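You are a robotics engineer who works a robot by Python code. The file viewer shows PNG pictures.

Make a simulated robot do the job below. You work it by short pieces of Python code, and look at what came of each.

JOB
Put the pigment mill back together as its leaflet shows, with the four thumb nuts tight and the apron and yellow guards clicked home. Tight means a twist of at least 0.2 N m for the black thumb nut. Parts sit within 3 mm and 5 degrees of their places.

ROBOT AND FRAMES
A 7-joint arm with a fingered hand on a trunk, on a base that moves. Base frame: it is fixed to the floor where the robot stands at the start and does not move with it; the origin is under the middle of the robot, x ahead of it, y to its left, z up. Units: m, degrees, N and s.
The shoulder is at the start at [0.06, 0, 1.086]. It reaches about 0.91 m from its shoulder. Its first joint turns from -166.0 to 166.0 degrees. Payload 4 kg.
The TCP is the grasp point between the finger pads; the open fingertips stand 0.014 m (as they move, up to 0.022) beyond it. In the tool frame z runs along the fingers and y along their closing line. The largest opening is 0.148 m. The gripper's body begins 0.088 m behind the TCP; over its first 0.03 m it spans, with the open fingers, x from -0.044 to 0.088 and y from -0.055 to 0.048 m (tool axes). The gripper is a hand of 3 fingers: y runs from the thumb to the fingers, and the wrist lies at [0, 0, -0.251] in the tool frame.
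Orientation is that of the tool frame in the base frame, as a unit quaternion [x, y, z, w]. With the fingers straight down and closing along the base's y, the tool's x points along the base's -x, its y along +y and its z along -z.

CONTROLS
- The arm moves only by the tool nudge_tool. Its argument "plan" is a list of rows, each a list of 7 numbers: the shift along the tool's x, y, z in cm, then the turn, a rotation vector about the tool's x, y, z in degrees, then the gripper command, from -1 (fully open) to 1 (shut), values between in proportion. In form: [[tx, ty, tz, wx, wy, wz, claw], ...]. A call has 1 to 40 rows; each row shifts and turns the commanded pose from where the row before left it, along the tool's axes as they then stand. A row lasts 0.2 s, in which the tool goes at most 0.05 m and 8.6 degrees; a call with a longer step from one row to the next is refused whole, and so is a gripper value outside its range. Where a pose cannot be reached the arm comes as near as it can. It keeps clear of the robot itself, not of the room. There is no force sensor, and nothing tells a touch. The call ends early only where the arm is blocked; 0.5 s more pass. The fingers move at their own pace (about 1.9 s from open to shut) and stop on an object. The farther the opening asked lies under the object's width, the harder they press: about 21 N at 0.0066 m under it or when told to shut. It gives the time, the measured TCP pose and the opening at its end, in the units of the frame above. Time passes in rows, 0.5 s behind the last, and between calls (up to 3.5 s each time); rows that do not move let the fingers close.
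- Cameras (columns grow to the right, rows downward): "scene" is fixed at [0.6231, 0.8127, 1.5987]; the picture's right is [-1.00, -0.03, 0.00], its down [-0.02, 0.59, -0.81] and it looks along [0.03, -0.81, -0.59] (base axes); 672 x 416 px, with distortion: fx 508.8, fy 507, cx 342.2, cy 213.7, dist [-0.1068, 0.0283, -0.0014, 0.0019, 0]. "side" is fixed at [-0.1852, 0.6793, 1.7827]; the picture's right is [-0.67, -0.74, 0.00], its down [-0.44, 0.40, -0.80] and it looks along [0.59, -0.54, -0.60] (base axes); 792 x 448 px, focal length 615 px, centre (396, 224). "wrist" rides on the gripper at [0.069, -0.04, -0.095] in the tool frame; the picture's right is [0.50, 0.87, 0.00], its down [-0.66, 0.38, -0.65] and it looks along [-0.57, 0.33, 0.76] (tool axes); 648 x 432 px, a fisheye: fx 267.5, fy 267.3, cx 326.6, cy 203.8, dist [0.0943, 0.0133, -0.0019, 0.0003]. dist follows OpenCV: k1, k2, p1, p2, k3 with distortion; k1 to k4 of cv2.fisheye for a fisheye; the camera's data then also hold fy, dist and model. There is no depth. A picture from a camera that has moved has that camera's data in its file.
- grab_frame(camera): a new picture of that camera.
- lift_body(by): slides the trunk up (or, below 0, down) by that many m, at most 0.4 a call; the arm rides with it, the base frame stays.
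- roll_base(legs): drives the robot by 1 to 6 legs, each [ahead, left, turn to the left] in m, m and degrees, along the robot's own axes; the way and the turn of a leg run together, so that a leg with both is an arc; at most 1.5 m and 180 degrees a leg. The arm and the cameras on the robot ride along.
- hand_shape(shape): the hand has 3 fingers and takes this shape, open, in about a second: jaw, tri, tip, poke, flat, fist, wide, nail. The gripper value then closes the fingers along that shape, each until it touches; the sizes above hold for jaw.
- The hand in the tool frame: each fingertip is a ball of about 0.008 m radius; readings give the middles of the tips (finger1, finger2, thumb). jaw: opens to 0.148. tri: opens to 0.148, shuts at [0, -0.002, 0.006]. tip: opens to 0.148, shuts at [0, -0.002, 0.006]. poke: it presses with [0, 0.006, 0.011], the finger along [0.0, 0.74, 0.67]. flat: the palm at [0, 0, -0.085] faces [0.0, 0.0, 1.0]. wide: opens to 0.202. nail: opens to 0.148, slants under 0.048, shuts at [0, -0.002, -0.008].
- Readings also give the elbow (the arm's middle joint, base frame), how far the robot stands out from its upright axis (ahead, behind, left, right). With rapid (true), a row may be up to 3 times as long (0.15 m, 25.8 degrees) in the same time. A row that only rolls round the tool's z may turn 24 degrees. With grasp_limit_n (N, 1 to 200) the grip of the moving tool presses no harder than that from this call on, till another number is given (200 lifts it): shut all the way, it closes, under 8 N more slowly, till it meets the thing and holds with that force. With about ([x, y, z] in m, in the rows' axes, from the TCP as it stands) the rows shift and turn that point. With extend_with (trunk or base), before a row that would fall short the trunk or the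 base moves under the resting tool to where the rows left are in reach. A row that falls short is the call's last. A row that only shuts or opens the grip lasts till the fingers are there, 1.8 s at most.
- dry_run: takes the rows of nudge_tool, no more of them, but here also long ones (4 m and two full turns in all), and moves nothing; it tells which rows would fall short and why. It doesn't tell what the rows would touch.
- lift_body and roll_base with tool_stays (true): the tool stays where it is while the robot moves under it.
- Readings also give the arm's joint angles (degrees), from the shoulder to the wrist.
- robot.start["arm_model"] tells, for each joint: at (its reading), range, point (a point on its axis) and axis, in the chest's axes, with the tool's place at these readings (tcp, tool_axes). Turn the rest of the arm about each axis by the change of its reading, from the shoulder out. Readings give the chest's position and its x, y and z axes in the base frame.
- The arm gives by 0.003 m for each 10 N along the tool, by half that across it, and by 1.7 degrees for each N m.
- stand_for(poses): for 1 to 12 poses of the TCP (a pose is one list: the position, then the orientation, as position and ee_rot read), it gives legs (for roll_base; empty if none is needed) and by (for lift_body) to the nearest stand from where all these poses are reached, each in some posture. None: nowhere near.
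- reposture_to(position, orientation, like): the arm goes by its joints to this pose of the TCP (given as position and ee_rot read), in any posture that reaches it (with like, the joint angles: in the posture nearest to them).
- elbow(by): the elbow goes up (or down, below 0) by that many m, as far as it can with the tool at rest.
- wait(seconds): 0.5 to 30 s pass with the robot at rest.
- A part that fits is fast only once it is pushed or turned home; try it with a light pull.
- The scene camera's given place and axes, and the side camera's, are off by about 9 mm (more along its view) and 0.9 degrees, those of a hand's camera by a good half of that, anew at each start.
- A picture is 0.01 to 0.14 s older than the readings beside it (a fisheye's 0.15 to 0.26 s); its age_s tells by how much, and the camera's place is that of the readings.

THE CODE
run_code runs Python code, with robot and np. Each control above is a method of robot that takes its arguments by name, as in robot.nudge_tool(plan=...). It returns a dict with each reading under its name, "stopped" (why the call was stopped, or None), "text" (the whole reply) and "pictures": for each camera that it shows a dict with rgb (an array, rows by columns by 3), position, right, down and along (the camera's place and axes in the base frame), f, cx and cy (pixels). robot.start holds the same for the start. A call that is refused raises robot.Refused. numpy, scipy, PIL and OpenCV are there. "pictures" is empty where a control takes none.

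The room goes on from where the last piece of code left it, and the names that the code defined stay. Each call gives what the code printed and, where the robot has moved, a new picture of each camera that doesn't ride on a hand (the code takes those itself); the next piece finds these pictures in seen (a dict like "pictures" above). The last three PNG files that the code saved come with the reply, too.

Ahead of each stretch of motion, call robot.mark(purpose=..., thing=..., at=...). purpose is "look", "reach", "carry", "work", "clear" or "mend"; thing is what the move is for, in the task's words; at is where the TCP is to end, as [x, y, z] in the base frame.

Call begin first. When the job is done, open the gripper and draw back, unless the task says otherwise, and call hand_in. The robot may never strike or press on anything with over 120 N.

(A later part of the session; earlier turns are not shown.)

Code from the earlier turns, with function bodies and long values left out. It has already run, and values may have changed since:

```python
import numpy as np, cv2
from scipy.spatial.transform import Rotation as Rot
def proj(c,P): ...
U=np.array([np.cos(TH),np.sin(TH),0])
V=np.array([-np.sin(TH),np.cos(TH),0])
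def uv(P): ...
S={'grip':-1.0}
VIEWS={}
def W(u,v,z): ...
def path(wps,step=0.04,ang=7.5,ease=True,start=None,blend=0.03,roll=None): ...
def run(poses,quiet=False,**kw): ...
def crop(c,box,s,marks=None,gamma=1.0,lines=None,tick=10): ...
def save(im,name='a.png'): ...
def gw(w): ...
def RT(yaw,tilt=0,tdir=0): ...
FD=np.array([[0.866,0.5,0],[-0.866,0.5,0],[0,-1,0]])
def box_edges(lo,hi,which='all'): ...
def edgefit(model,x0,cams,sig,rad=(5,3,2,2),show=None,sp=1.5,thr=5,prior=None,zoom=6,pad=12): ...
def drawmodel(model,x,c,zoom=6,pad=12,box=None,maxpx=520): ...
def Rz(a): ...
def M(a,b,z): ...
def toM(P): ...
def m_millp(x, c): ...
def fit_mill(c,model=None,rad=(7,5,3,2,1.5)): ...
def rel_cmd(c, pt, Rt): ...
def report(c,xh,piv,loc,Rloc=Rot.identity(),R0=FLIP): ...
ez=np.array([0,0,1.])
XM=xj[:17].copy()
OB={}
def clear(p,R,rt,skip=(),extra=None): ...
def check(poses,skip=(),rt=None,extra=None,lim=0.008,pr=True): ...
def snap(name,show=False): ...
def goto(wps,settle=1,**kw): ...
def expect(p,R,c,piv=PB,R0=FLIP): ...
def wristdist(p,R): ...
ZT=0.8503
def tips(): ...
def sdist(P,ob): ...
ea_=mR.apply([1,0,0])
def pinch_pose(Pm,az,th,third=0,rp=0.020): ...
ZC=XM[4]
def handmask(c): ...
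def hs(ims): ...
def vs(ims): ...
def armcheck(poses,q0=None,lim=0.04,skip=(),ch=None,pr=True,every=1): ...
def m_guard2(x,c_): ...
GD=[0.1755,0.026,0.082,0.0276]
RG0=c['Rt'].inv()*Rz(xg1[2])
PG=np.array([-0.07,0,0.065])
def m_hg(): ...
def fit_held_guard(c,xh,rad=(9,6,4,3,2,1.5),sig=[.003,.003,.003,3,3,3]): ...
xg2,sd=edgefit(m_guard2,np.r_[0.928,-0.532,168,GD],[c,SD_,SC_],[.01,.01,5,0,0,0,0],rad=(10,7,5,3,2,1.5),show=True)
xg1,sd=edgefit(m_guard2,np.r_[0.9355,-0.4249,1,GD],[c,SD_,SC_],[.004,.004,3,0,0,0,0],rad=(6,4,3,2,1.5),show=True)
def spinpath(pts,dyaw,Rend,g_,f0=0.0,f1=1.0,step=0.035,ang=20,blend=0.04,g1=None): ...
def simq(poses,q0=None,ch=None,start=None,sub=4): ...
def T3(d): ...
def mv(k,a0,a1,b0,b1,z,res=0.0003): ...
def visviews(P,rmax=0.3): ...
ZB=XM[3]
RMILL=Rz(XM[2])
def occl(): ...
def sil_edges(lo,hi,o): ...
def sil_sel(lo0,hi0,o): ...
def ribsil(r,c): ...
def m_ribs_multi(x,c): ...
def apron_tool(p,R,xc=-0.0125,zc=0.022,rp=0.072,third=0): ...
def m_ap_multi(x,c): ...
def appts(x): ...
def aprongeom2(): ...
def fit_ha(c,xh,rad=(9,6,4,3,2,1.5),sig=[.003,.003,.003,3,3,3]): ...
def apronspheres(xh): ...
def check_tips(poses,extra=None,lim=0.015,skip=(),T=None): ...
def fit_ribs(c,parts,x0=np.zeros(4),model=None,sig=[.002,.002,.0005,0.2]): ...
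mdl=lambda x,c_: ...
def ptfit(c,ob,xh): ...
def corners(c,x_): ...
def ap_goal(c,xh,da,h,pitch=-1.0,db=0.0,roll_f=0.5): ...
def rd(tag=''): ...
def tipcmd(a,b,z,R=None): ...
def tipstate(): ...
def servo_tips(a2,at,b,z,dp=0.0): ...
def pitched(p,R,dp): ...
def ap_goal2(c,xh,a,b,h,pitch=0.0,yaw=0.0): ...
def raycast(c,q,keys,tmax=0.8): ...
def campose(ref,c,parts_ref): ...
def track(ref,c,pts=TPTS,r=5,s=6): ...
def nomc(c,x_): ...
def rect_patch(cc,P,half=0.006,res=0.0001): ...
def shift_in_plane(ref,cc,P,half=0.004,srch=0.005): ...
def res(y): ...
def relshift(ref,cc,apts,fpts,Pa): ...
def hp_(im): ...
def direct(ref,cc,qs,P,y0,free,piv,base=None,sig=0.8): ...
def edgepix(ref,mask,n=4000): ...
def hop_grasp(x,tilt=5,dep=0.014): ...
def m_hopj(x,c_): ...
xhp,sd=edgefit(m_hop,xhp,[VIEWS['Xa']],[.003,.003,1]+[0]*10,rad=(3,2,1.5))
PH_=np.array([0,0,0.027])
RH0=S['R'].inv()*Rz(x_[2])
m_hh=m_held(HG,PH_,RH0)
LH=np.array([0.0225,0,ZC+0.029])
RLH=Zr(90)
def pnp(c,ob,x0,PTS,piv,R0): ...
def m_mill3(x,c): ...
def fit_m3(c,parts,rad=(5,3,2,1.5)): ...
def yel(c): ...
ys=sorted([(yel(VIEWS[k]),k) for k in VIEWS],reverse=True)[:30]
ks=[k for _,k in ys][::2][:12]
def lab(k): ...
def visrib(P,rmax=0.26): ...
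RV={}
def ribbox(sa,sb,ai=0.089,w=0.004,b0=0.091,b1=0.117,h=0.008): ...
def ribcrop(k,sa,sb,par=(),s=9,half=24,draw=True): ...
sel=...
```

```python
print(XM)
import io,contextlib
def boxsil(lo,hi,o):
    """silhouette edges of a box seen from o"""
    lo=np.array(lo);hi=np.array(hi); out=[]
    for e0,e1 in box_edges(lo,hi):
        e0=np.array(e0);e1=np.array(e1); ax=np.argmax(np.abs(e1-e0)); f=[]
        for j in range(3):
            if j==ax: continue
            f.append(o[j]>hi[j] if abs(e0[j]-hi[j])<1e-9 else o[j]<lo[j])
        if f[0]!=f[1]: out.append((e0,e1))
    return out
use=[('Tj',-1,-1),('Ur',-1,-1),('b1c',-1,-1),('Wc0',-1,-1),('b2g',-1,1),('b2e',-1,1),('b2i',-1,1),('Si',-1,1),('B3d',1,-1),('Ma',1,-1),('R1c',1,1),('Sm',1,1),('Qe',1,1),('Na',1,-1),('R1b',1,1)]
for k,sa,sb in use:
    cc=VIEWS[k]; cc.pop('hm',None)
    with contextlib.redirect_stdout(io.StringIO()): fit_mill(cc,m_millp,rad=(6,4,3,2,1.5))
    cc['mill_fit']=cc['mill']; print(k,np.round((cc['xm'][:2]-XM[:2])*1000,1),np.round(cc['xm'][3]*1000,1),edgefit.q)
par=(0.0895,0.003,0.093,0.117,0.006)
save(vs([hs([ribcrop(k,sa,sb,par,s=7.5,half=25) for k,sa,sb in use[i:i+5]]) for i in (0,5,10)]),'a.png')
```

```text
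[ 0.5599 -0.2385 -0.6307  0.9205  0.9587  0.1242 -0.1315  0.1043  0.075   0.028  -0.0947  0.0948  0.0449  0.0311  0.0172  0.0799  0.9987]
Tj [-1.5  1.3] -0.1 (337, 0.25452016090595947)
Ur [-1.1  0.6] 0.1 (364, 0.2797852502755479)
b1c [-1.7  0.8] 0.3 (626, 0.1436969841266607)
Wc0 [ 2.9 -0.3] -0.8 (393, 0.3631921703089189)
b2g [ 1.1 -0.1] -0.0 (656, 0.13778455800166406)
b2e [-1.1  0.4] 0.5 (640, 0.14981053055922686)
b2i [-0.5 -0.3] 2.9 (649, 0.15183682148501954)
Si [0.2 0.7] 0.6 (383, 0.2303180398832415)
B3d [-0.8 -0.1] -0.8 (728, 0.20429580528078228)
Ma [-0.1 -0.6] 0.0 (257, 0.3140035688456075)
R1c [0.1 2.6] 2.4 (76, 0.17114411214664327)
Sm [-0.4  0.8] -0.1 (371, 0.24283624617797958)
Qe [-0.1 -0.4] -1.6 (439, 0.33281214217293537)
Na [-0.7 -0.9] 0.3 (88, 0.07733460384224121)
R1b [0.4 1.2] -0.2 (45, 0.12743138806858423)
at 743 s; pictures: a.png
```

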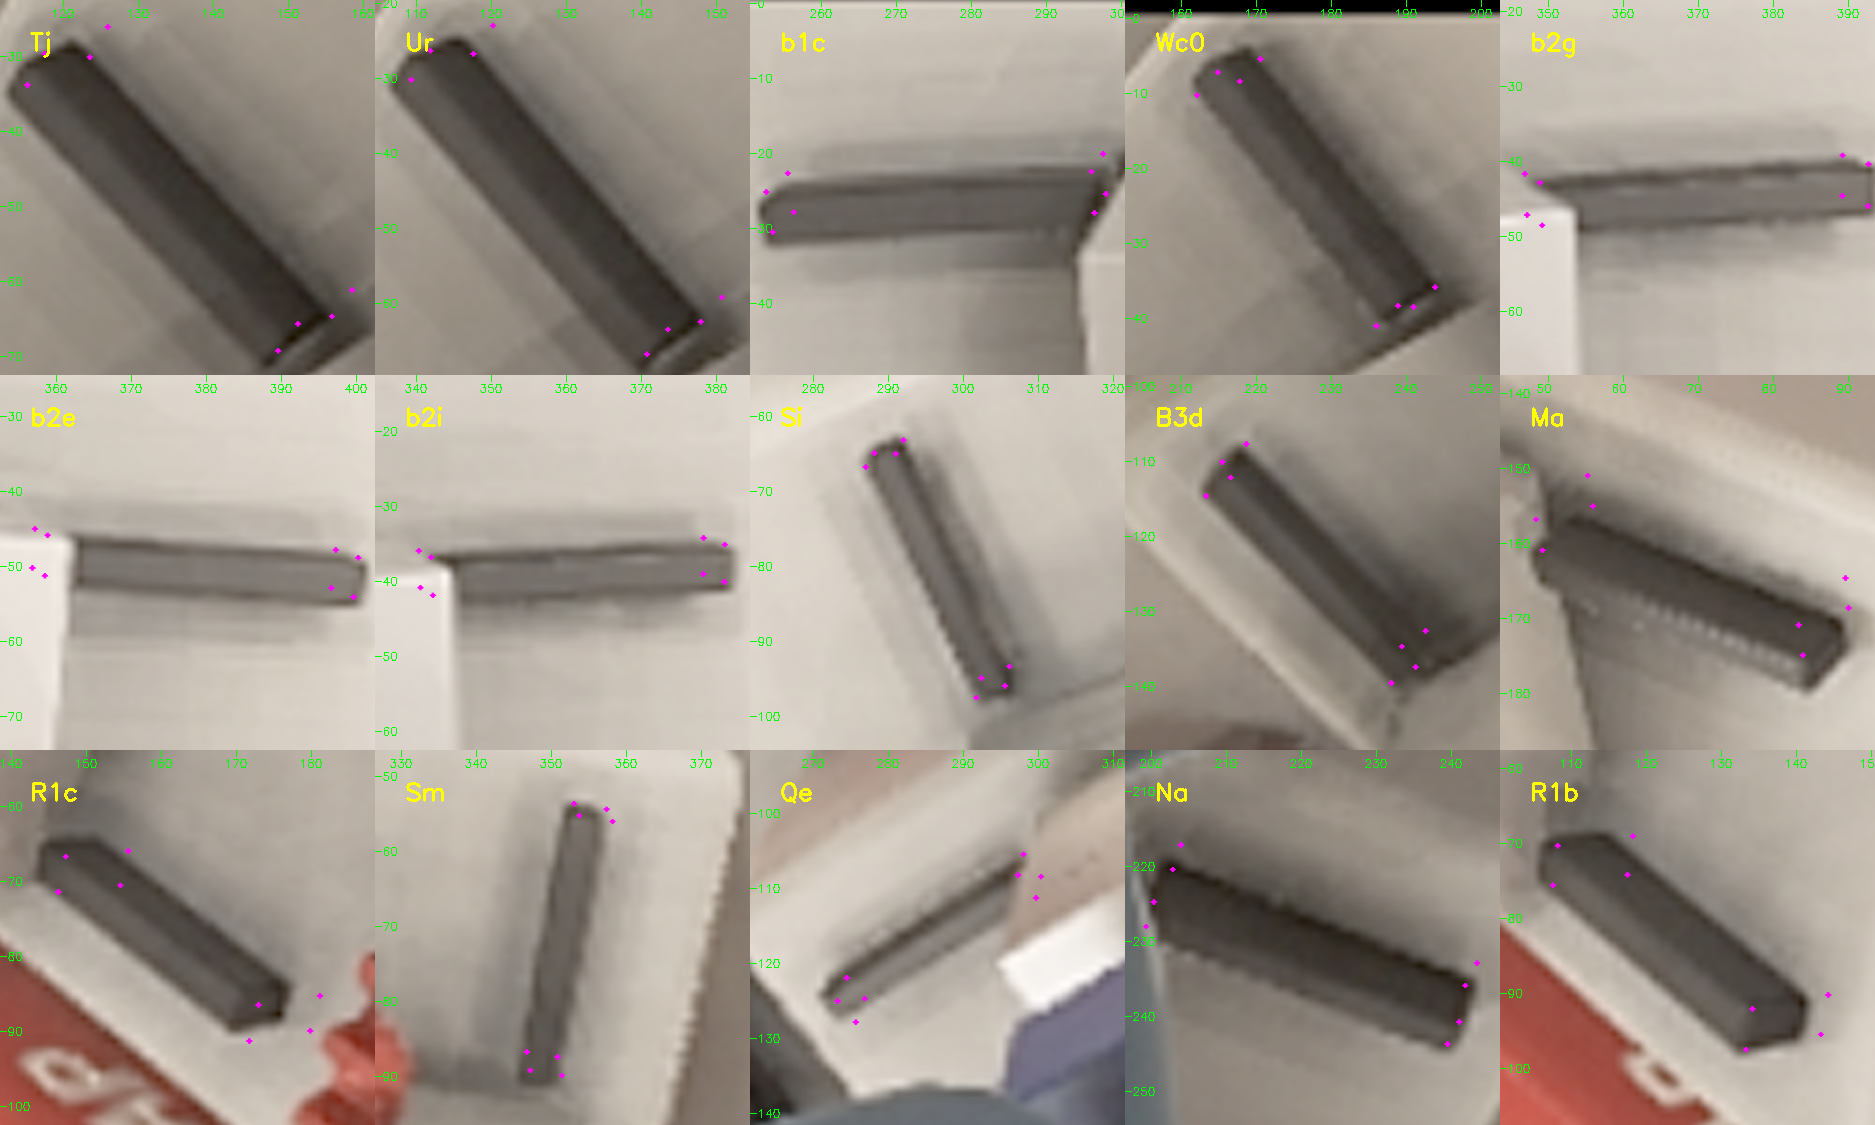

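```python
SS={id(VIEWS[k]):(sa,sb) for k,sa,sb in use}
par0=np.array([0.0888,0.003,0.0925,0.1175,0.006])
CHK=[((-0.0947,s*0.075-0.014,0),(0.0948,s*0.075+0.014,ZC-ZB)) for s in(-1,1)]
def m_gr(x,c_):
    sa,sb=SS[id(c_)]; mp,mR=c_['mill_fit']; o=mR.inv().apply(c_['position']-mp)-[0,0,ZB]
    lo0,hi0=ribbox(sa,sb,*par0); lo,hi=ribbox(sa,sb,*x); e=box_edges(lo,hi)
    return [([e[i] for i in sil_sel(lo0,hi0,o)],CHK,mp+mR.apply([0,0,ZB]),mR)]
for ks in (['Tj','Ur','b1c','Wc0','b2g','b2e','b2i','Si','B3d','Ma','Sm','Qe','Na'],['b1c','b2g','b2e','b2i','Si','B3d','Sm','Qe','Wc0']):
    x_,sd=edgefit(m_gr,par0,[VIEWS[k] for k in ks],[.002,.001,.002,.002,.002],rad=(4,3,2),sp=1,thr=12); print(np.round(x_*1000,2),np.round(sd*1000,2),edgefit.q)
GR=x_
print({k:(np.round(toM(np.array([o[0]+o[1].apply(o[2]),o[0]+o[1].apply(o[3])])),4).tolist()) for k,o in OB.items() if k.startswith('seatR') and len(o)==4})
```

```text
[ 88.62   3.56  92.76 117.51   7.25] [0.04 0.05 0.08 0.05 0.06] (1090, 0.2631550048138827)
[ 88.59   3.64  91.62 117.61   6.93] [0.04 0.05 0.19 0.08 0.14] (722, 0.22301271694222932)
{}
at 743 s; pictures: none, as the robot has not moved
```

```python
for k,o in OB.items():
    if k.startswith('seatR') or k in('NFL','barLs','leaf','trayF','trayR','cheekL'): print(k,[np.round(toM(x[None])[0],4) if i==0 else (np.round(x,4) if not isinstance(x,Rot) else np.round((RMILL.inv()*x).as_rotvec(degrees=True),1)) for i,x in enumerate(o)])
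print(PG,RG0.as_rotvec(degrees=True))
for k in ('Ga','Gb','Gc','Gn'):
    cc=VIEWS[k]; print(k,np.round(uv(cc['P']),3),np.round(uv(cc['Rt'].apply([0,0,1])),2),np.round(uv(cc['Rt'].apply(FD[2])),2),cc.get('tips'),cc.keys() if k=='Ga' else '')
```

```text
trayF [array([-0.5625,  0.2323,  0.    ]), array([0. , 0. , 0.6]), array([ 0.818 , -0.312 ,  0.8495]), array([ 0.826, -0.048,  0.884])]
trayR [array([-0.5625,  0.2323,  0.    ]), array([0. , 0. , 0.6]), array([ 0.707 , -0.312 ,  0.8495]), array([ 0.826, -0.304,  0.884])]
cheekL [array([0., 0., 0.]), array([0., 0., 0.]), array([-0.095,  0.061,  0.9  ]), array([0.095 , 0.089 , 0.9587])]
leaf [array([0.3237, 0.1315, 0.8529]), array([ 47. , -46.9, -80.8]), array([-0.2105,  0.    , -0.004 ]), array([0.2105, 0.303 , 0.    ])]
seatR0 [array([ 0.0449, -0.    ,  0.9647]), array([0., 0., 0.]), np.float64(0.022), np.float64(0.055), np.int64(0)]
seatR0_s [array([ 0.0449, -0.    ,  0.9647]), array([0., 0., 0.]), np.float64(0.0065), np.float64(0.105), np.int64(0)]
seatR0_g1 [array([0.0449, 0.099 , 0.9647]), array([0., 0., 0.]), np.float64(0.032), np.float64(0.005), np.int64(0)]
seatR1 [array([-0.    , -0.    ,  0.9647]), array([0., 0., 0.]), np.float64(0.022), np.float64(0.055), np.int64(0)]
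seatR1_s [array([-0.    , -0.    ,  0.9647]), array([0., 0., 0.]), np.float64(0.0065), np.float64(0.105), np.int64(0)]
seatR1_g-1 [array([-0.    , -0.099 ,  0.9647]), array([0., 0., 0.]), np.float64(0.032), np.float64(0.005), np.int64(0)]
seatR1_g1 [array([0.    , 0.099 , 0.9647]), array([0., 0., 0.]), np.float64(0.017), np.float64(0.005), np.int64(0)]
seatR2 [array([-0.045 , -0.    ,  0.9657]), array([0., 0., 0.]), np.float64(0.022), np.float64(0.055), np.int64(0)]
seatR2_s [array([-0.045 , -0.    ,  0.9657]), array([0., 0., 0.]), np.float64(0.0065), np.float64(0.105), np.int64(0)]
seatR2_g-1 [array([-0.045 , -0.099 ,  0.9657]), array([0., 0., 0.]), np.float64(0.017), np.float64(0.005), np.int64(0)]
barLs [array([0.   , 0.075, 0.   ]), array([0., 0., 0.]), array([-0.0945, -0.011 ,  0.9727]), array([0.0945, 0.011 , 0.9877])]
NFL [array([-0.08 ,  0.075,  0.   ]), array([0. , 0. , 0.6]), array([-0.012 , -0.012 ,  0.9877]), array([0.012 , 0.012 , 1.0127])]
[-0.07   0.     0.065] [ 75.2813 -74.4993  65.6543]
Ga [ 0.646 -0.434  0.944] [ 0.99 -0.04 -0.12] [ 0.12 -0.    0.99] [[ 0.0291  0.0177  0.0059]
 [-0.0294  0.0175  0.0056]
 [ 0.0004 -0.0342  0.0065]] dict_keys(['position', 'right', 'down', 'along', 'f', 'cx', 'cy', 'fy', 'dist', 'model', 'age_s', 'rgb', 'tp', 'tR', 'cp', 'cR', 'tips', 'q', 'chest', 'P', 'Rt', 'raw', 'CH', 'fl', 'hm'])
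Gb [ 0.614 -0.433  0.915] [ 0.99 -0.05 -0.13] [0.13 0.   0.99] [[ 0.0181  0.007   0.0049]
 [-0.0199  0.0106  0.0062]
 [-0.0002 -0.0229  0.0051]] 
Gc [ 0.625 -0.431  0.931] [ 0.99 -0.05 -0.12] [ 0.12 -0.01  0.99] [[ 0.0181  0.007   0.0049]
 [-0.0199  0.0106  0.0062]
 [-0.0001 -0.0222  0.0049]] 
Gn [ 0.823 -0.428  0.923] [ 1.    0.02 -0.07] [ 0.07 -0.01  1.  ] [[ 0.0264  0.0161  0.006 ]
 [-0.0269  0.016   0.0058]
 [ 0.0001 -0.0316  0.0064]]
at 743 s; pictures: none, as the robot has not moved
```

```python
print(VIEWS['Gb']['q'],[j['range'] for j in robot.start['arm_model']['joints']] if 'joints' in robot.start['arm_model'] else robot.start['arm_model'])
# hopper at its seat as an obstacle
for i in range(4):
    Wd=xhp[6]+(xhp[4]-xhp[6])*(i+1)/4; OB['hopS%d'%i]=(M(0.0225,0,ZC+0.0283),RMILL,np.array([-Wd/2,-0.054,0.0433*i/4]),np.array([Wd/2,0.054,0.0433*(i+1)/4]))
OB['hopSear']=(M(0.0225,0,ZC+0.0287),RMILL,np.array([-0.012,-0.087,0]),np.array([0.012,0.087,0.006]))
def gpinch(p,R,th,third,xa_=-0.005,dep=0.008,rp=0.0215):
    az=np.degrees(np.arctan2(*uv(R.apply([1,0,0]))[1::-1]))
    return pinch_pose(p+R.apply([xa_,0,GD[2]-dep]),az,th,third,rp)
for gname,xg,sb in (('guard1',xg1,-1),('guard2',xg2,1)):
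    Rg=Rz(xg[2] if abs(xg[2])<90 else xg[2]-180)
    for third in (2,0):
        for th in (40,46):
            pk,Rk=gpinch(W(xg[0],xg[1],ZT),Rg,th,third); pl,Rl=gpinch(M(0,sb*0.1045,ZB),RMILL,th,third)
            dy={2:-180,0:-60}[third]
            ps=spinpath([S['cp']+ez*0.1,pk+ez*0.1,pk],dy,Rk,0,ang=7.5); Q,E,e=simq(ps,sub=1)
            ps2=path([(pk+ez*0.12,Rk,0),(pl+ez*0.05,Rl,0),(pl,Rl,0)],start=ps[-1]); Q2,E2,e2=simq(ps2,Q[-1],start=ps[-1][:2],sub=2)
            print(gname,third,th,'pick',np.round(Q[-1]),round(e*1000,1),round(E[-1,1],2),'place',np.round(Q2[-1]),round(e2*1000,1),round(E2[:,1].min(),2),'minq6',np.round(Q2[:,5].min()))
            print('    ',{k:round(float(v)*1000,1) for k,v in clear(pk,Rk,0.034).items() if v<0.012},{k:round(float(v)*1000,1) for k,v in clear(pl,Rl,0.0215).items() if v<0.008})
```

```text
[39.1, 49.6, -0.6, 143.0, 143.6, 92.8, -7.6] {'at': [4.15, -12.79, -29.4, 101.41, -6.27, 89.74, -122.93], 'range': [[-164.0, 164.0], [-84.0, 118.0], [-147.0, 147.0], [2.0, 147.0], [-164.0, 164.0], [-115.0, 115.0], [-172.0, 172.0]], 'point': [[0.06, 0.0, -0.1617], [0.06, 0.0, 0.0002], [0.0377, 0.0016, 0.0987], [0.0154, -0.0148, 0.3355], [0.1002, -0.0744, 0.3714], [0.2848, -0.1939, 0.3705], [0.2848, -0.1939, 0.3005]], 'axis': [[0.0, 0.0, -1.0], [0.0724, 0.9974, 0.0], [-0.2208, 0.016, 0.9752], [0.5405, 0.8343, 0.1087], [0.8395, -0.5433, -0.0038], [0.5433, 0.8395, -0.0005], [0.0003, -0.0008, -1.0]], 'slides': [False, False, False, False, False, False, False], 'tcp': [0.2849, -0.1941, 0.1199], 'tool_axes': [[-1.0, -0.0003, -0.0003], [-0.0003, 1.0, -0.0008], [0.0003, -0.0008, -1.0]]}
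guard1 2 40 pick [ 11.  56. -11.  47.  29.  41. 149.] 32.4 -0.33 place [  4. -17. -13. 138.  19.  21. 148.] 0.0 -0.34 minq6 21.0
     {'guard1': 7.4} {'seatR1_g-1': -0.9, 'barRs': -1.5, 'hopSear': 7.1}
guard1 2 46 pick [ 14.  51.  -5.  59.  34.  29. 140.] 29.0 -0.33 place [  5. -19. -13. 143.  37.  15. 129.] 0.0 -0.33 minq6 15.0
     {'guard1': 7.4} {'seatR1_g-1': -0.9, 'barRs': -1.6, 'NFR': 5.3, 'hopSear': 7.2}
guard1 0 40 pick [ 10.  56. -14.  47.  32.  42.  27.] 7.8 -0.32 place [  1. -18. -15. 138.  16.  21.  30.] 0.0 -0.34 minq6 21.0
     {'guard1': 7.4} {'seatR1_g-1': -0.9, 'barRs': -1.5, 'hopSear': 7.1}
guard1 0 46 pick [ 11.  51. -10.  59.  39.  30.  17.] 0.0 -0.33 place [  1. -20. -16. 143.  32.  14.  14.] 0.0 -0.32 minq6 14.0
     {'guard1': 7.4} {'seatR1_g-1': -0.9, 'barRs': -1.6, 'NFR': 5.3, 'hopSear': 7.2}
guard2 2 40 pick [ 20.  67. -12.  25.  28.  52. 154.] 44.0 -0.38 place [-131.   34. -120.  134.   40.   28.  168.] 15.7 -0.39 minq6 28.0
     {'wallR': -9.2, 'guard2': 7.4} {'seatR1_g1': 7.1, 'barLs': -1.5, 'hopSear': 7.1}
guard2 2 46 pick [ 21.  58.  -5.  45.  30.  36. 145.] 35.9 -0.38 place [-135.   36. -121.  139.   46.   20.  163.] 0.2 -0.38 minq6 19.0
     {'wallR': -8.2, 'guard2': 7.4} {'seatR1_g1': 7.1, 'barLs': -1.6, 'NFL': 5.2, 'hopSear': 7.2}
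guard2 0 40 pick [ 19.  67. -19.  25.  35.  52.  32.] 25.9 -0.38 place [-27. -12.   3. 134. -41.  29. 123.] 15.7 -0.39 minq6 28.0
     {'guard2': 7.4} {'seatR1_g1': 7.1, 'barLs': -1.5, 'hopSear': 7.1}
guard2 0 46 pick [ 18.  59. -13.  45.  39.  37.  21.] 10.4 -0.37 place [ -5. -15.  24. 139. -49.  21. 133.] 0.0 -0.38 minq6 18.0
     {'guard2': 7.4} {'seatR1_g1': 7.1, 'barLs': -1.6, 'NFL': 5.2, 'hopSear': 7.2}
at 743 s; pictures: none, as the robot has not moved
```

```python
def endgrasp(p,R,th,xa_=-0.052,dep=0.007,rp=0.0215):
    az=np.degrees(np.arctan2(*uv(R.apply([1,0,0]))[1::-1])); Rt=RT(270+az,th,az)
    return p+R.apply([xa_,0,GD[2]-dep])+Rt.apply(FD[2]*rp*0.5-[0,0,0.006]),Rt
for gname,xg,sb,ths in (('guard2',xg2,1,(28,32)),('guard1',xg1,-1,(22,26))):
    Rg=Rz(xg[2] if abs(xg[2])<90 else xg[2]-180)
    for th in ths:
        pk,Rk=endgrasp(W(xg[0],xg[1],ZT),Rg,th); pl,Rl=endgrasp(M(0,sb*0.1045,ZB),RMILL,th)
        ps=path([(S['cp']+ez*0.06,S['cR'],0),(pk+ez*0.09-U*0.1,Rk,0),(pk+ez*0.035-U*0.02,Rk,0),(pk,Rk,0)]); Q,E,e=simq(ps,sub=1)
        ps2=path([(pk+ez*0.03-U*0.02,Rk,0),(pk+ez*0.2-U*0.2,Rk,0),(pl+ez*0.13,Rl,0),(pl,Rl,0)],start=ps[-1]); Q2,E2,e2=simq(ps2,Q[-1],start=ps[-1][:2],sub=2)
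        print(gname,th,round(wristdist(pk,Rk),3),'pick',np.round(Q[-1]),round(e*1000,1),round(E[-1,1],2),'place',np.round(Q2[-1]),round(e2*1000,1),round(E2[:,1].min(),2),'minq6',np.round(Q2[:,5].min()))
        r3=(0.0878-0.052+0.006)/np.cos(np.radians(th))-0.0107
        print('    r3',round(r3,4),{k:round(float(v)*1000,1) for k,v in clear(pk,Rk,0.046).items() if v<0.02},{k:round(float(v)*1000,1) for k,v in clear(pl,Rl,np.array([0.0215,0.0215,r3])).items() if v<0.01})
```

```text
guard2 28 0.645 pick [ 19.  58. -12.  40.  22.  57. -26.] 0.0 -0.37 place [  6. -20.  31. 134.  -3.  38.  28.] 0.0 -0.37 minq6 38.0
    r3 0.0366 {'guard2': 6.7, 'guard2_b': 5.7} {'barLs': -0.4, 'NFL': 4.0}
guard2 32 0.629 pick [ 19.  53. -11.  50.  25.  49. -31.] 0.0 -0.36 place [ 12. -24.  37. 137.   1.  34.  26.] 0.0 -0.36 minq6 34.0
    r3 0.0386 {'guard2': 6.5, 'guard2_b': 3.8} {'barLs': -0.5, 'NFL': 2.7}
guard1 22 0.644 pick [ 12.  56. -10.  41.  17.  63. -22.] 0.0 -0.33 place [  9. -19.  -8. 133.   5.  44. -19.] 0.0 -0.33 minq6 44.0
    r3 0.0344 {'guard1': 8.2, 'guard1_a': 8.2} {'seatR2_g-1': 7.6, 'barRs': -0.4, 'NFR': 6.0}
guard1 26 0.627 pick [ 12.  51. -10.  51.  19.  54. -25.] 0.0 -0.33 place [ 10. -21.  -8. 136.   7.  40. -22.] 0.0 -0.32 minq6 40.0
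    r3 0.0358 {'guard1': 7.0, 'guard1_a': 6.6} {'seatR2_g-1': 7.6, 'barRs': -0.4, 'NFR': 4.7}
at 743 s; pictures: none, as the robot has not moved
```

```python
Rg2=Rz(xg2[2]-180); pk,Rk=endgrasp(W(xg2[0],xg2[1],ZT),Rg2,30,-0.051)
cp,cR=S['cp'].copy(),S['cR']; gH=gw(2*(0.063-0.008)); gG=gw(2*(0.047-0.008))
rel=[(cp,cR,gH),(cp-ea_*0.001,cR,gH),(cp-ea_*0.003+ez*0.001,cR,gH),(cp-ea_*0.005+ez*0.003,cR,gH)]
pre=pk+ez*0.035-U*0.022
ps=path([(cp-ea_*0.006+ez*0.065,cR,gH),(W(0.70,-0.42,1.07),Rot.concatenate([cR,Rk]).mean(),gG),(pre+ez*0.04-U*0.04,Rk,gG),(pre,Rk,gG)],start=rel[-1],step=0.035,blend=0.05)
Q,E,e=simq(rel+ps,sub=2); print(len(ps),e,E[:,1].min(),np.round(Q[-1])); m=check(ps,lim=0.02); armcheck(ps)
if m>0.0005:
    robot.mark(purpose='clear',thing='hopper',at=[float(x) for x in cp+ez*0.06])
    run(rel,grasp_limit_n=200); print(tips())
    c=snap('Xh'); save(crop(c,(100,0,500,330),3),'a.png')
```

```text
15 1.2771913897348987e-06 -0.3604971695196165 [ 19.  49. -12.  51.  24.  54. -30.]
clearance mm {'NRL': (18.6, 0), 'hopS1': (18.0, 0), 'hopS2': (9.0, 0), 'hopS3': (3.8, 0)}
arm clearance {} ik err mm 0.0 q end [ 19.  49. -12.  51.  24.  54. -29.]
t 744.6 stop None p [ 0.6443 -0.0676  1.0244] err mm [-0.7  1.4 -0.3] deg [-0.09  0.28  0.05] w 0.1096 q [-13.4, 6.3, -9.2, 100.5, -1.7, 65.7, 4.0] trunk [-0.434, 0.156]
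[[53.7, 31.7, 6.3], [-54.1, 30.9, 6.7], [0.1, -62.4, 6.1]]
at 745 s; pictures: scene, side, a.png
```

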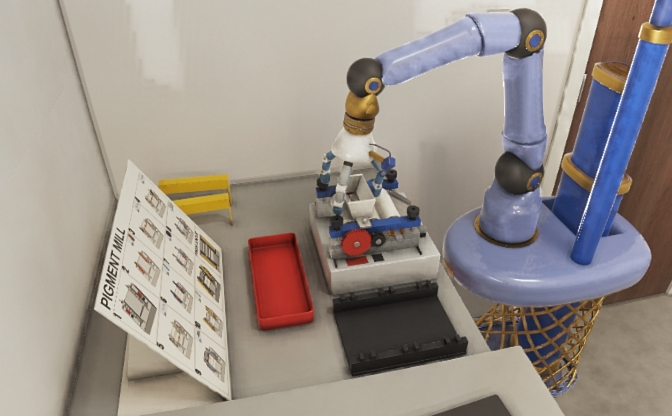

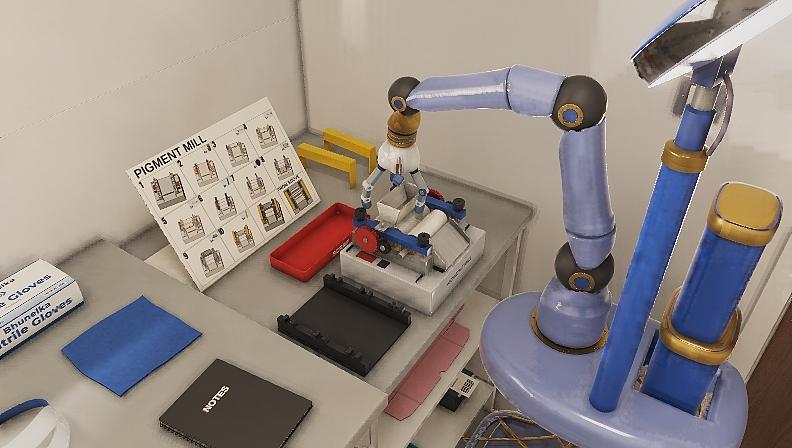

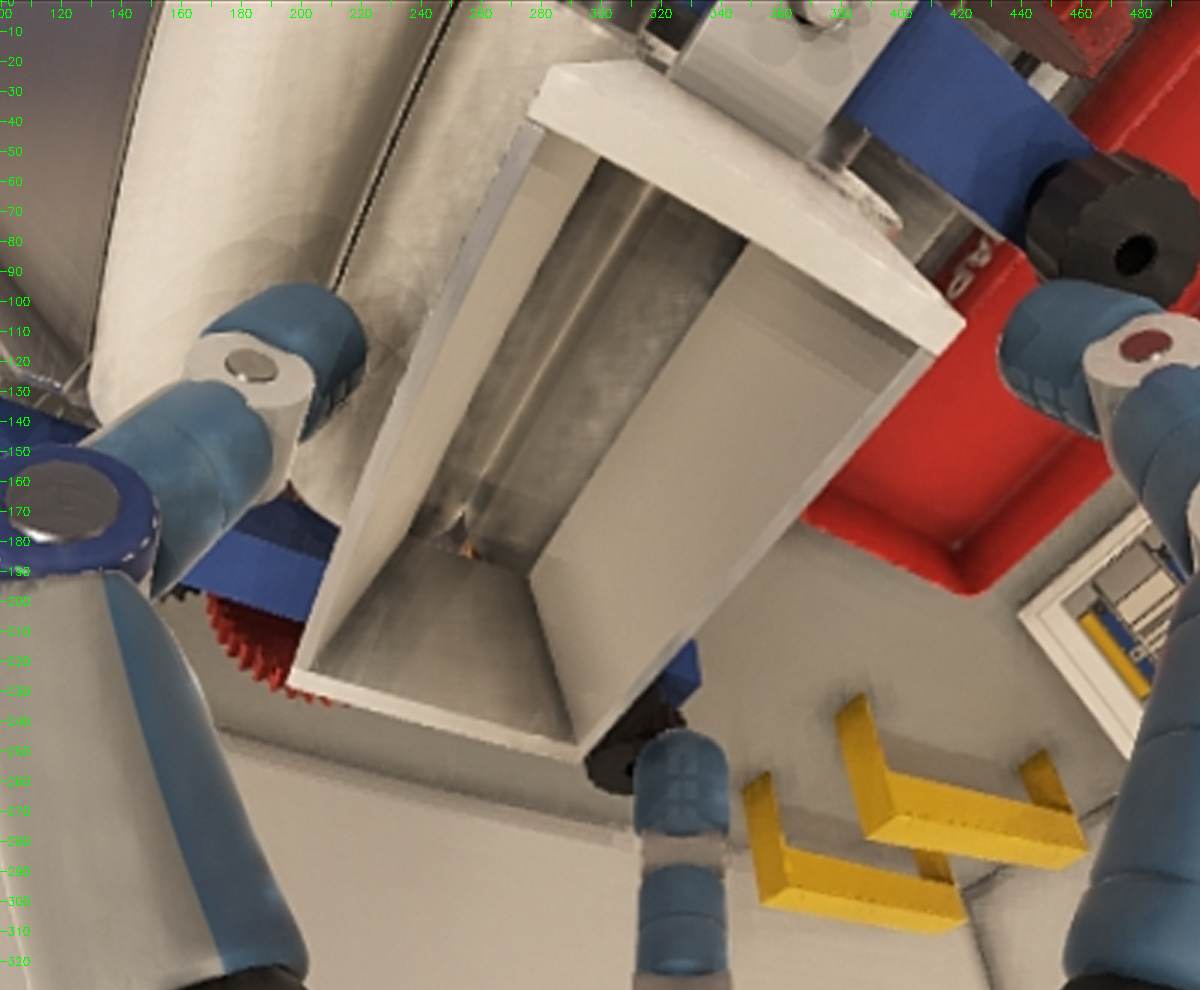

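```python
x_=expect(M(0.0225,0,ZC+0.028),RMILL*RLH,c,PH_,RH0); x_,sd=edgefit(m_hh,x_,[c],[.003,.003,.003,2,2,2],rad=(5,3,2,1.5)); fit_m3(c,m_hh(x_,c)); report(c,x_,PH_,LH,RLH,RH0)
robot.mark(purpose='reach',thing='yellow guard',at=[float(x) for x in pk])
run(ps+[ps[-1]]*2); c=snap('Ya'); print(tips())
x2_,sd=edgefit(m_guard2,xg2,[c],[.004,.004,2,0,0,0,0],rad=(8,5,3,2,1.5)); print(x2_,edgefit.q)
save([crop(c,(0,0,648,432),1.5,tick=50),drawmodel(m_guard2,x2_,c,4,maxpx=950)],'a.png')
```

```text
mill [-1.2365  0.6097] -0.011918218371973599 2.060935152588918 [-0.0723 -0.1094] (283, 0.18248246590710215)
part vs seat mm [ 0.51 -0.09 -0.88] deg [-0.04  0.07  0.32]
t 748.1 stop None p [ 0.9596 -0.2696  0.9589] err mm [ 0.   1.7 -1.2] deg [-0.52  0.32  0.14] w 0.0783 q [17.7, 49.5, -14.5, 50.4, 25.3, 54.7, -30.1] trunk [-0.434, 0.156]
[[41.5, 23.2, 5.7], [-40.1, 23.2, 4.3], [0.2, -46.1, 4.9]]
[  0.9353  -0.5239 174.9918   0.1755   0.026    0.082    0.0276] (283, 0.4144843301400653)
at 748 s; pictures: scene, side, a.png
```

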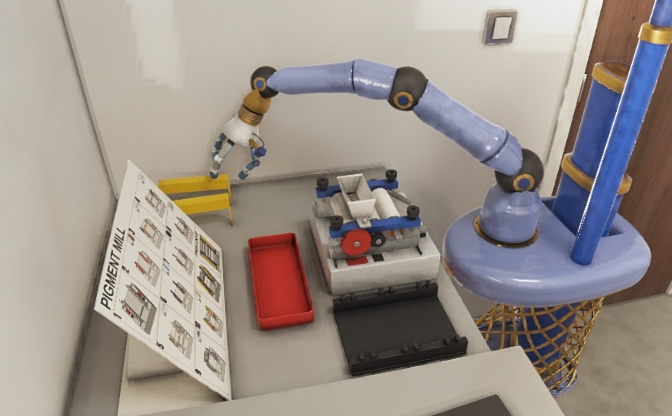

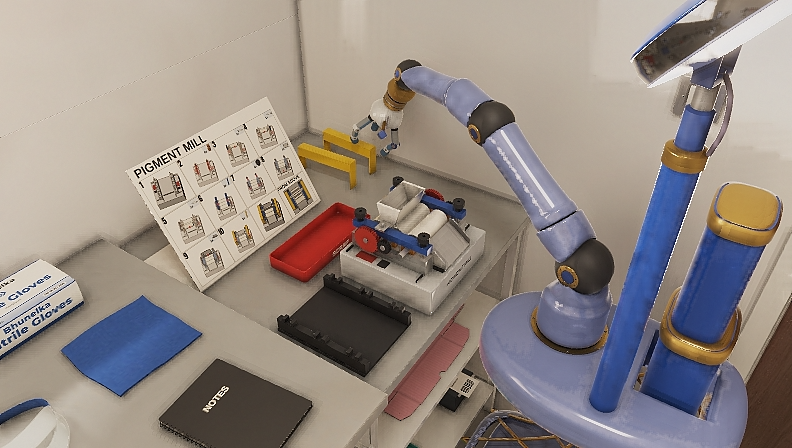

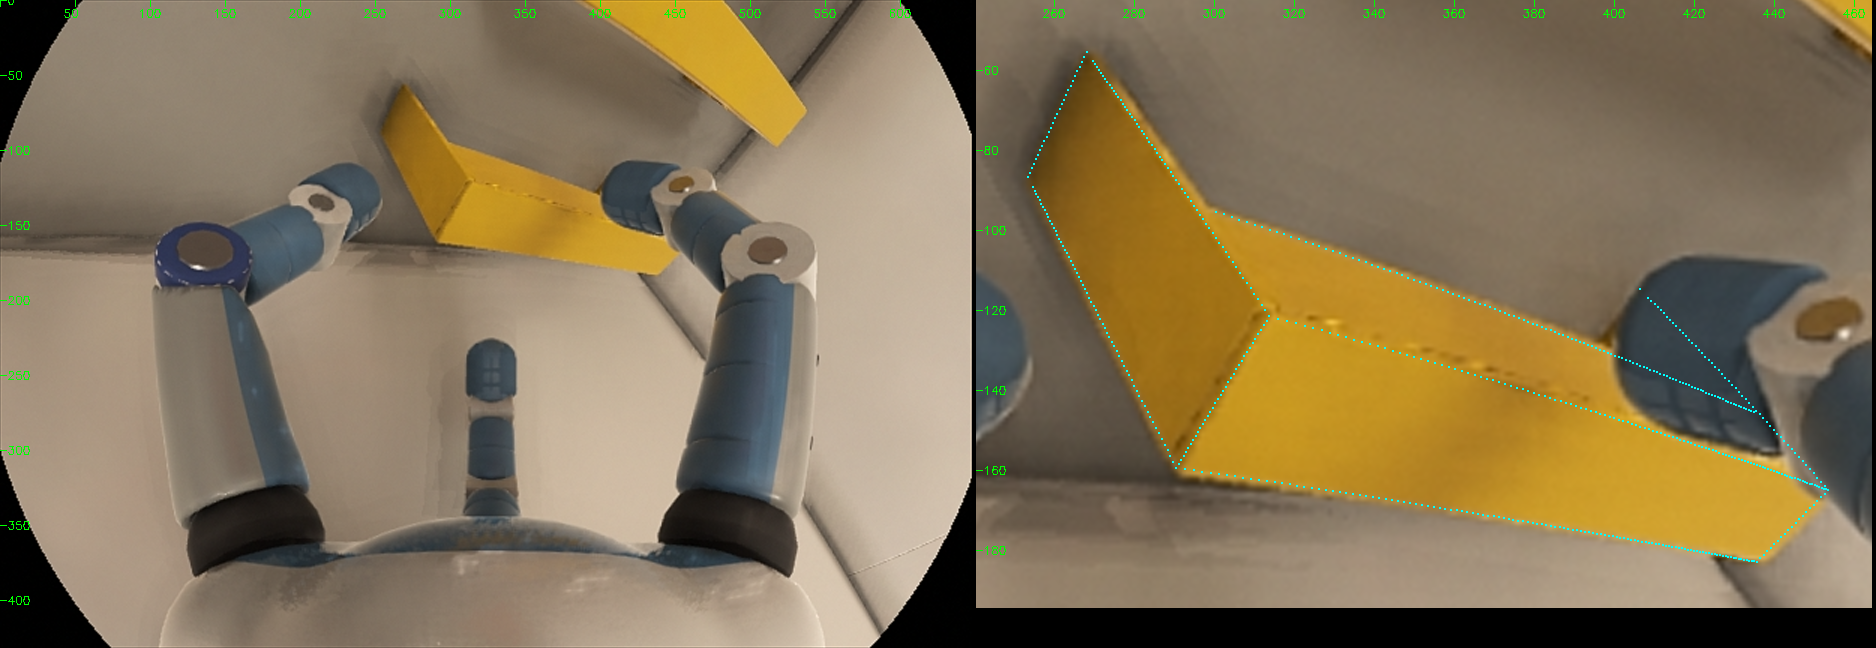

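```python
def gg3(L,Wd,H,sk,t):
    E=[]; A=lambda *a:np.array(a,float)
    for sy in(-1,1):
        y=sy*Wd/2; E+=[(A(-L/2,y,H),A(L/2,y,H)),(A(-L/2+t,y,H-sk),A(L/2-t,y,H-sk))]
        for sx in(-1,1): E+=[(A(sx*L/2,y,0),A(sx*L/2,y,H)),(A(sx*(L/2-t),y,0),A(sx*(L/2-t),y,H-sk))]
    for sx in(-1,1):
        E+=[(A(sx*L/2,-Wd/2,H),A(sx*L/2,Wd/2,H)),(A(sx*L/2,-Wd/2,0),A(sx*L/2,Wd/2,0)),(A(sx*(L/2-t),-Wd/2,0),A(sx*(L/2-t),Wd/2,0))]
    Bx=[((-L/2,-Wd/2,H-sk),(L/2,Wd/2,H)),((-L/2,-Wd/2,0),(-L/2+t,Wd/2,H)),((L/2-t,-Wd/2,0),(L/2,Wd/2,H))]
    return E,Bx
c=snap('Ya')
def m_g3(x,c_): return [(*gg3(*x[4:9]),W(x[0],x[1],ZT+x[3]),Rz(x[2]))]
x0=np.r_[x2_[:3],0,0.1755,0.026,0.082,0.0276,0.0025]
ks=['Ya','Gn','Ga','Xh','Oa','Qa','B6a']; X0={'Ya':x0,'Xh':np.r_[xg1[:3],x0[3:]],'Gn':np.r_[xg1[:3],x0[3:]],'Oa':np.r_[xg1[:3],x0[3:]],'Qa':np.r_[xg1[:3],x0[3:]]}
ims=[]
for k in X0:
    X0[k],sd=edgefit(m_g3,X0[k],[VIEWS[k]],[.004,.004,2,.003,0,0,0,0,0],rad=(6,4,3,2,1.5)); print(k,X0[k][:4],edgefit.q)
cams=[VIEWS[k] for k in X0]
def m_g3j(x,c_):
    i=[j for j,cc in enumerate(cams) if cc is c_][0]; return m_g3(np.r_[x[5+4*i:9+4*i],x[:5]],c_)
xj=np.r_[x0[4:],np.concatenate([X0[k][:4] for k in X0])]
xj,sd=edgefit(m_g3j,xj,cams,[.002,.002,.002,.002,.001]+[.003,.003,1,.002]*5,rad=(3,2,1.5,1.5)); print(np.round(xj[:5]*1000,2),np.round(sd[:5]*1000,2),edgefit.q); print(xj[5:].reshape(-1,4))
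save(vs([hs([drawmodel(m_g3j,xj,cc,6,maxpx=950) for cc in cams[:2]]),hs([drawmodel(m_g3j,xj,cc,5,maxpx=630) for cc in cams[2:]])]),'a.png')
```

```text
Ya [  0.9328  -0.5213 175.3942   0.0036] (322, 0.1796398682475484)
Xh [ 0.9364 -0.4206  1.6429  0.0016] (254, 0.15856985617987446)
Gn [ 0.9338 -0.4258  1.4048  0.0004] (403, 0.2349583997450958)
Oa [ 0.9369 -0.4239  1.6408  0.0012] (208, 0.21114557566592962)
Qa [ 0.9386 -0.4229  1.2925  0.001 ] (288, 0.21128458123868876)
[175.37  26.48  81.56  27.47   2.34] [0.63 0.12 0.3  0.14 0.16] (1474, 0.17197639691152777)
[[  0.9335  -0.5218 175.5127   0.0031]
 [  0.9363  -0.4207   1.6163   0.002 ]
 [  0.9345  -0.4255   1.4228   0.0007]
 [  0.9371  -0.4238   1.7573   0.0015]
 [  0.9388  -0.4232   1.3593   0.0012]]
at 748 s; pictures: a.png
```

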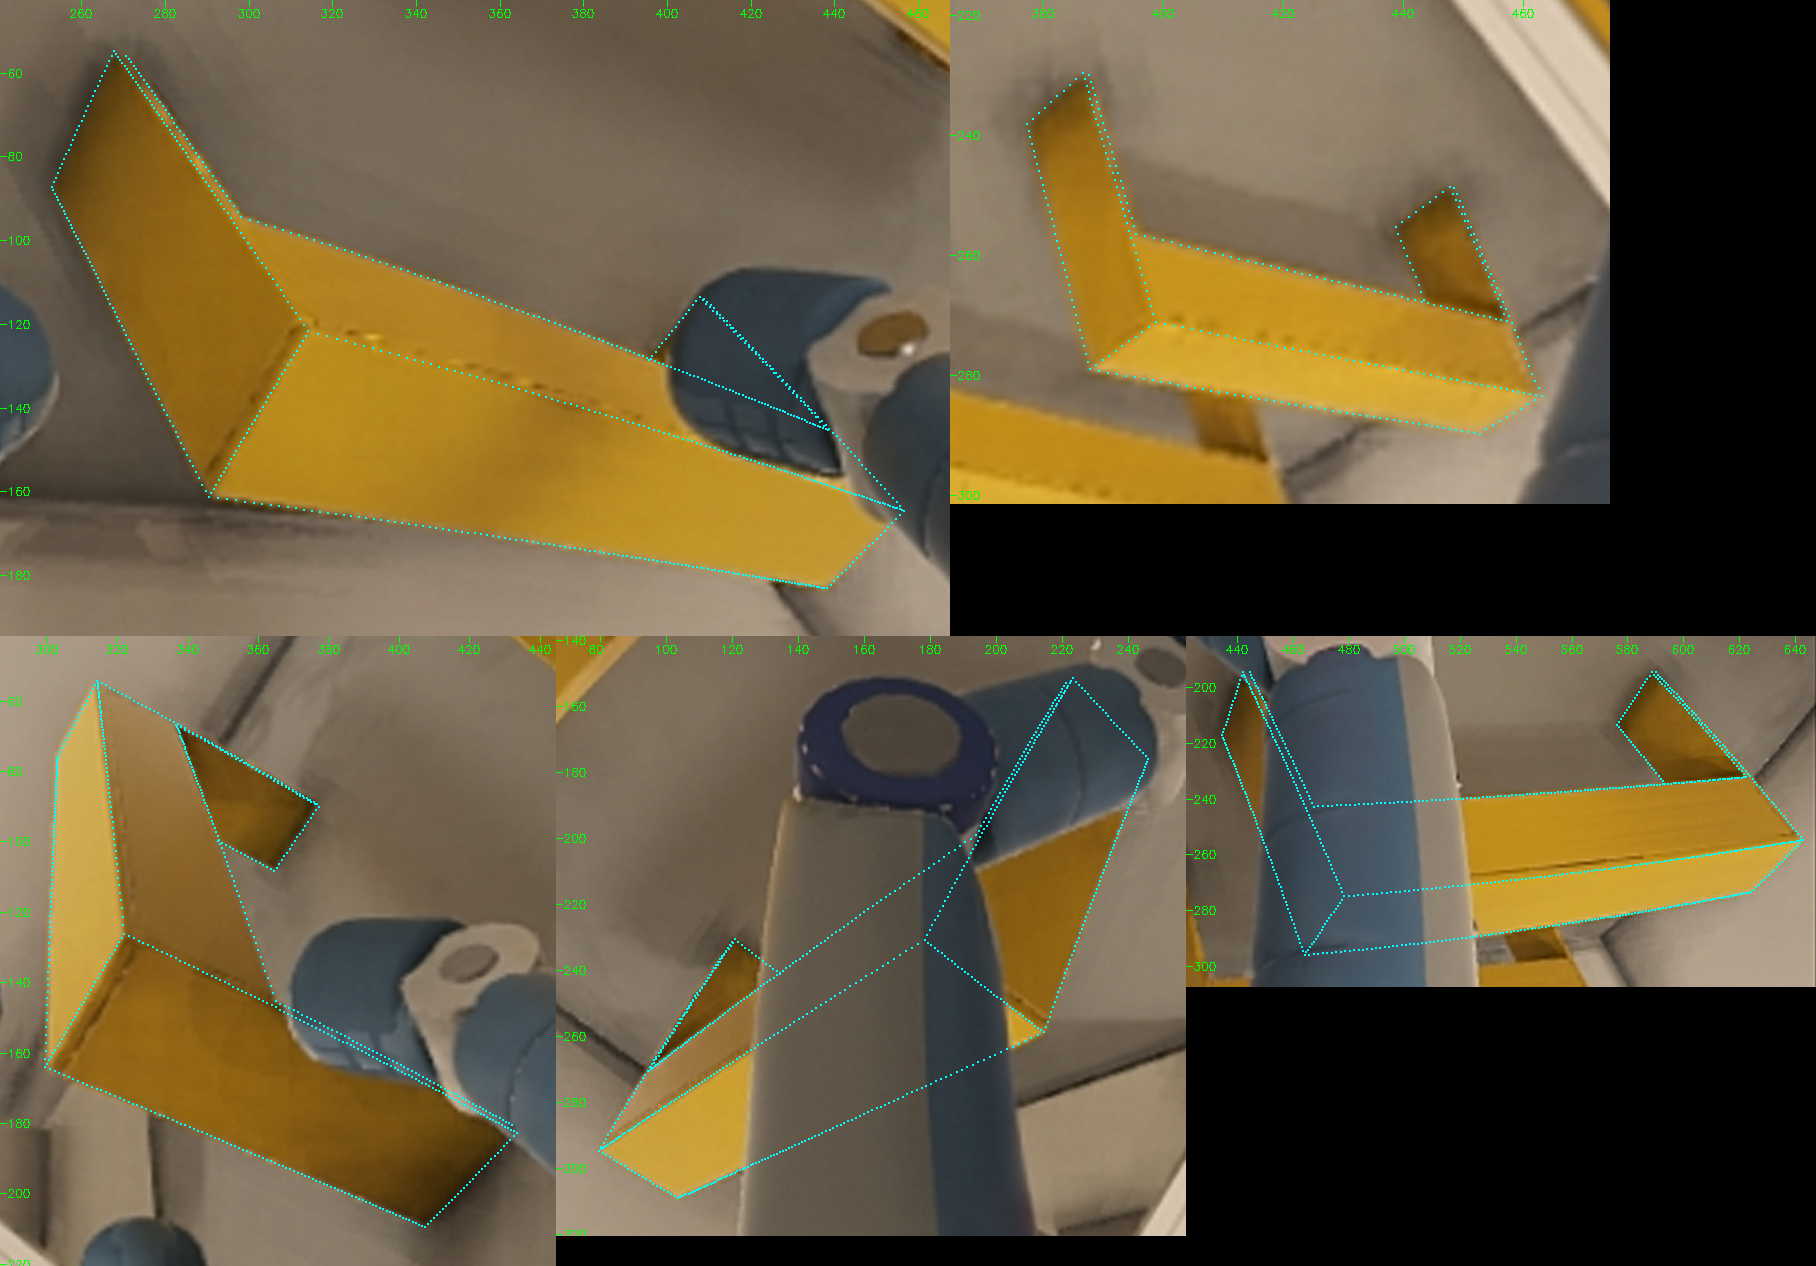

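```python
G3=np.array([0.1754,0.0264,0.0817,0.0275,0.0023]); GD[:]=G3[:4]
xg=xj[5:9].copy(); pgw,Rgw=W(xg[0],xg[1],ZT+xg[3]),Rz(xg[2]-180)
pk,Rk=endgrasp(pgw,Rgw,30,-0.051,0.007)
pt,Rt=rel_cmd(c,pk,Rk)
goto([(pt+ez*0.012-U*0.008,Rt,gG),(pt,Rt,gG)],step=0.012,blend=0.01,settle=2)
c=snap('Yb'); print(tips())
PG=np.array([-0.06,0,0.07]); RG0=Rk.inv()*Rgw; GG=gg3(*G3)
xh=expect(pgw,Rgw,c,PG,RG0); xh=fit_held_guard(c,xh,rad=(6,4,3,2,1.5),sig=[.003,.003,.003,.5,.5,.5])
save([crop(c,(0,0,648,432),1.4,tick=50),drawmodel(m_hg(),xh,c,4,maxpx=1000)],'a.png')
```

```text
t 749.6 stop None p [ 0.9783 -0.2638  0.9261] err mm [ 0.6  1.5 -2.9] deg [-0.21  0.37 -0.04] w 0.0783 q [17.8, 54.5, -13.9, 46.7, 25.9, 52.7, -29.0] trunk [-0.434, 0.156]
[[41.5, 23.2, 5.7], [-40.1, 23.2, 4.3], [0.2, -46.1, 4.9]]
held [-0.5937  0.3901  6.7229] [ 0.1631 -0.0203 -0.4436] (330, 0.21091253424371592) sd [0.1211 0.0635 0.1827] world [ 0.9344 -0.5228  0.8513] x [ 0.997  -0.077  -0.0011] y [ 0.077   0.997  -0.0017]
tips on guard [[-40.5, 41.9, 82.5], [-41.8, -39.7, 83.4], [-101.1, 1.2, 48.2]]
at 750 s; pictures: scene, side, a.png
```

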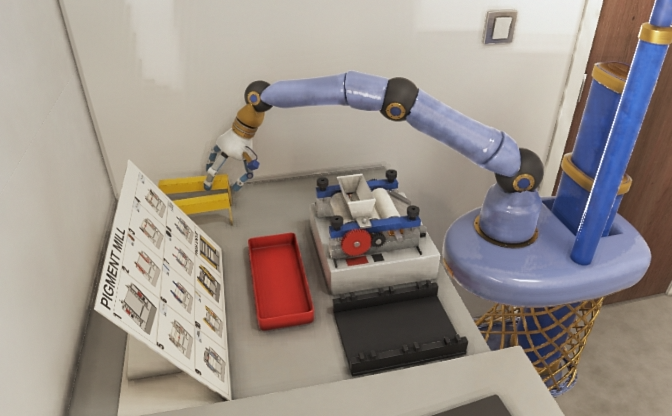

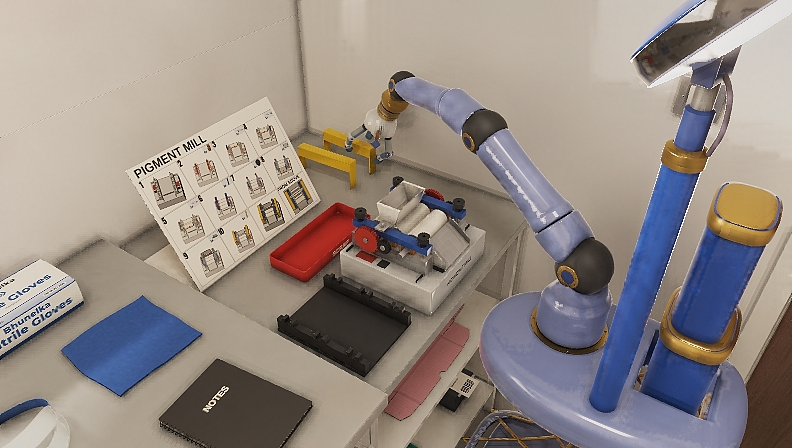

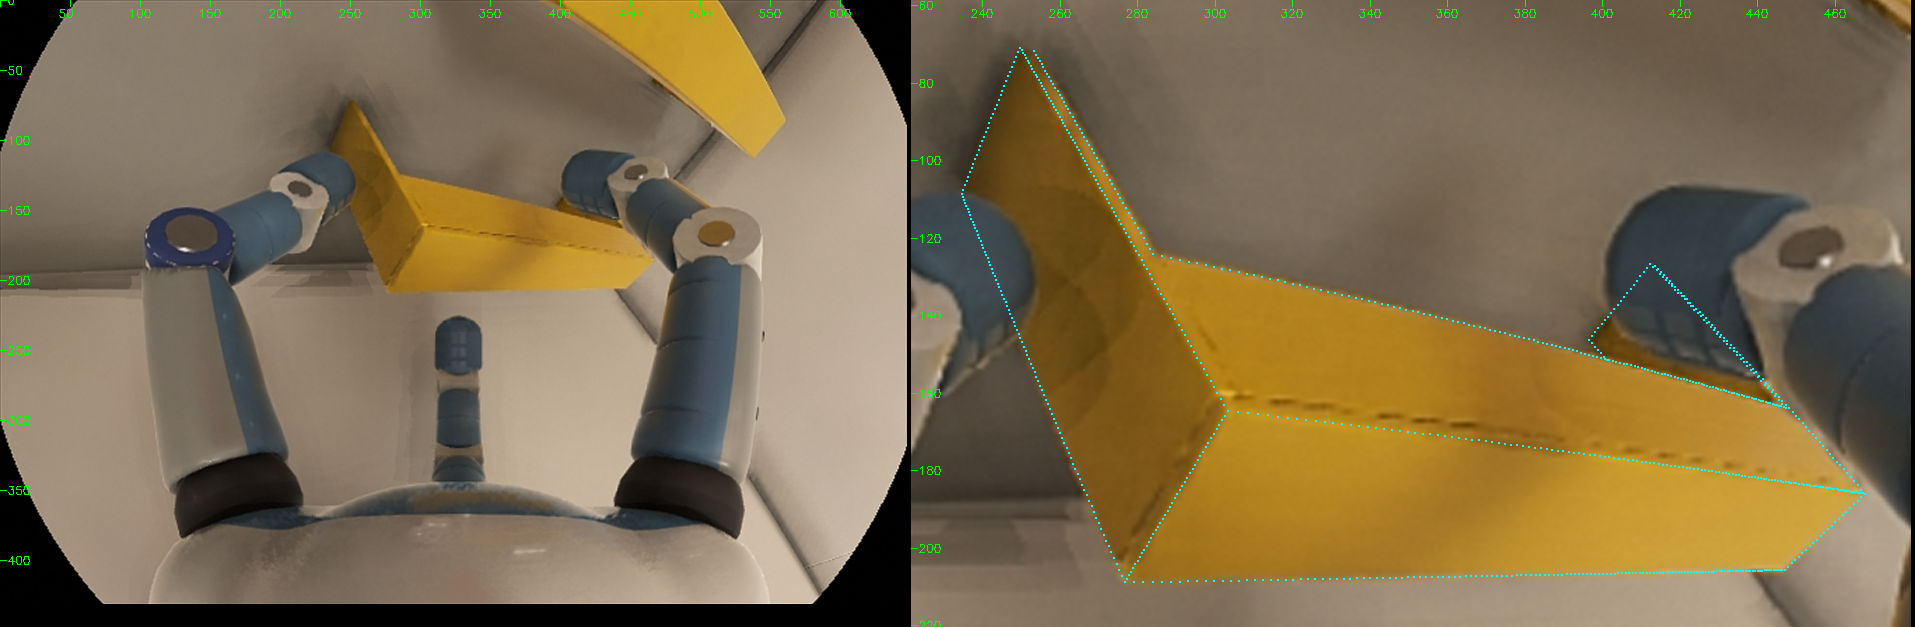

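```python
cp=S['cp']-V*0.0008-ez*0.001
run([(cp,S['cR'],1.0)]*3,grasp_limit_n=10)
c=snap('Yc'); print(tips())
xh0=xh.copy(); xh=fit_held_guard(c,xh)
save([crop(c,(0,0,648,432),1.4,tick=50),drawmodel(m_hg(),xh,c,4,maxpx=1000)],'a.png')
```

```text
t 750.7 stop None p [ 0.9791 -0.2652  0.9259] err mm [ 1.2  0.9 -2.1] deg [-0.21  0.37 -0.04] w 0.0582 q [17.9, 54.6, -13.8, 46.8, 25.9, 52.5, -29.2] trunk [-0.434, 0.156]
[[31.7, 19.0, 5.5], [-30.8, 17.8, 6.3], [-0.1, -36.0, 6.1]]
held [0.0963 2.9415 6.6758] [ 0.1441  0.192  -0.3714] (272, 0.21948371151707513) sd [0.1482 0.0722 0.2176] world [ 0.9366 -0.523   0.8515] x [ 0.9971 -0.0758 -0.0004] y [0.0758 0.9971 0.0024]
tips on guard [[-46.5, 31.5, 79.1], [-47.6, -31.0, 77.8], [-94.0, 0.1, 50.9]]
at 751 s; pictures: scene, side, a.png
```

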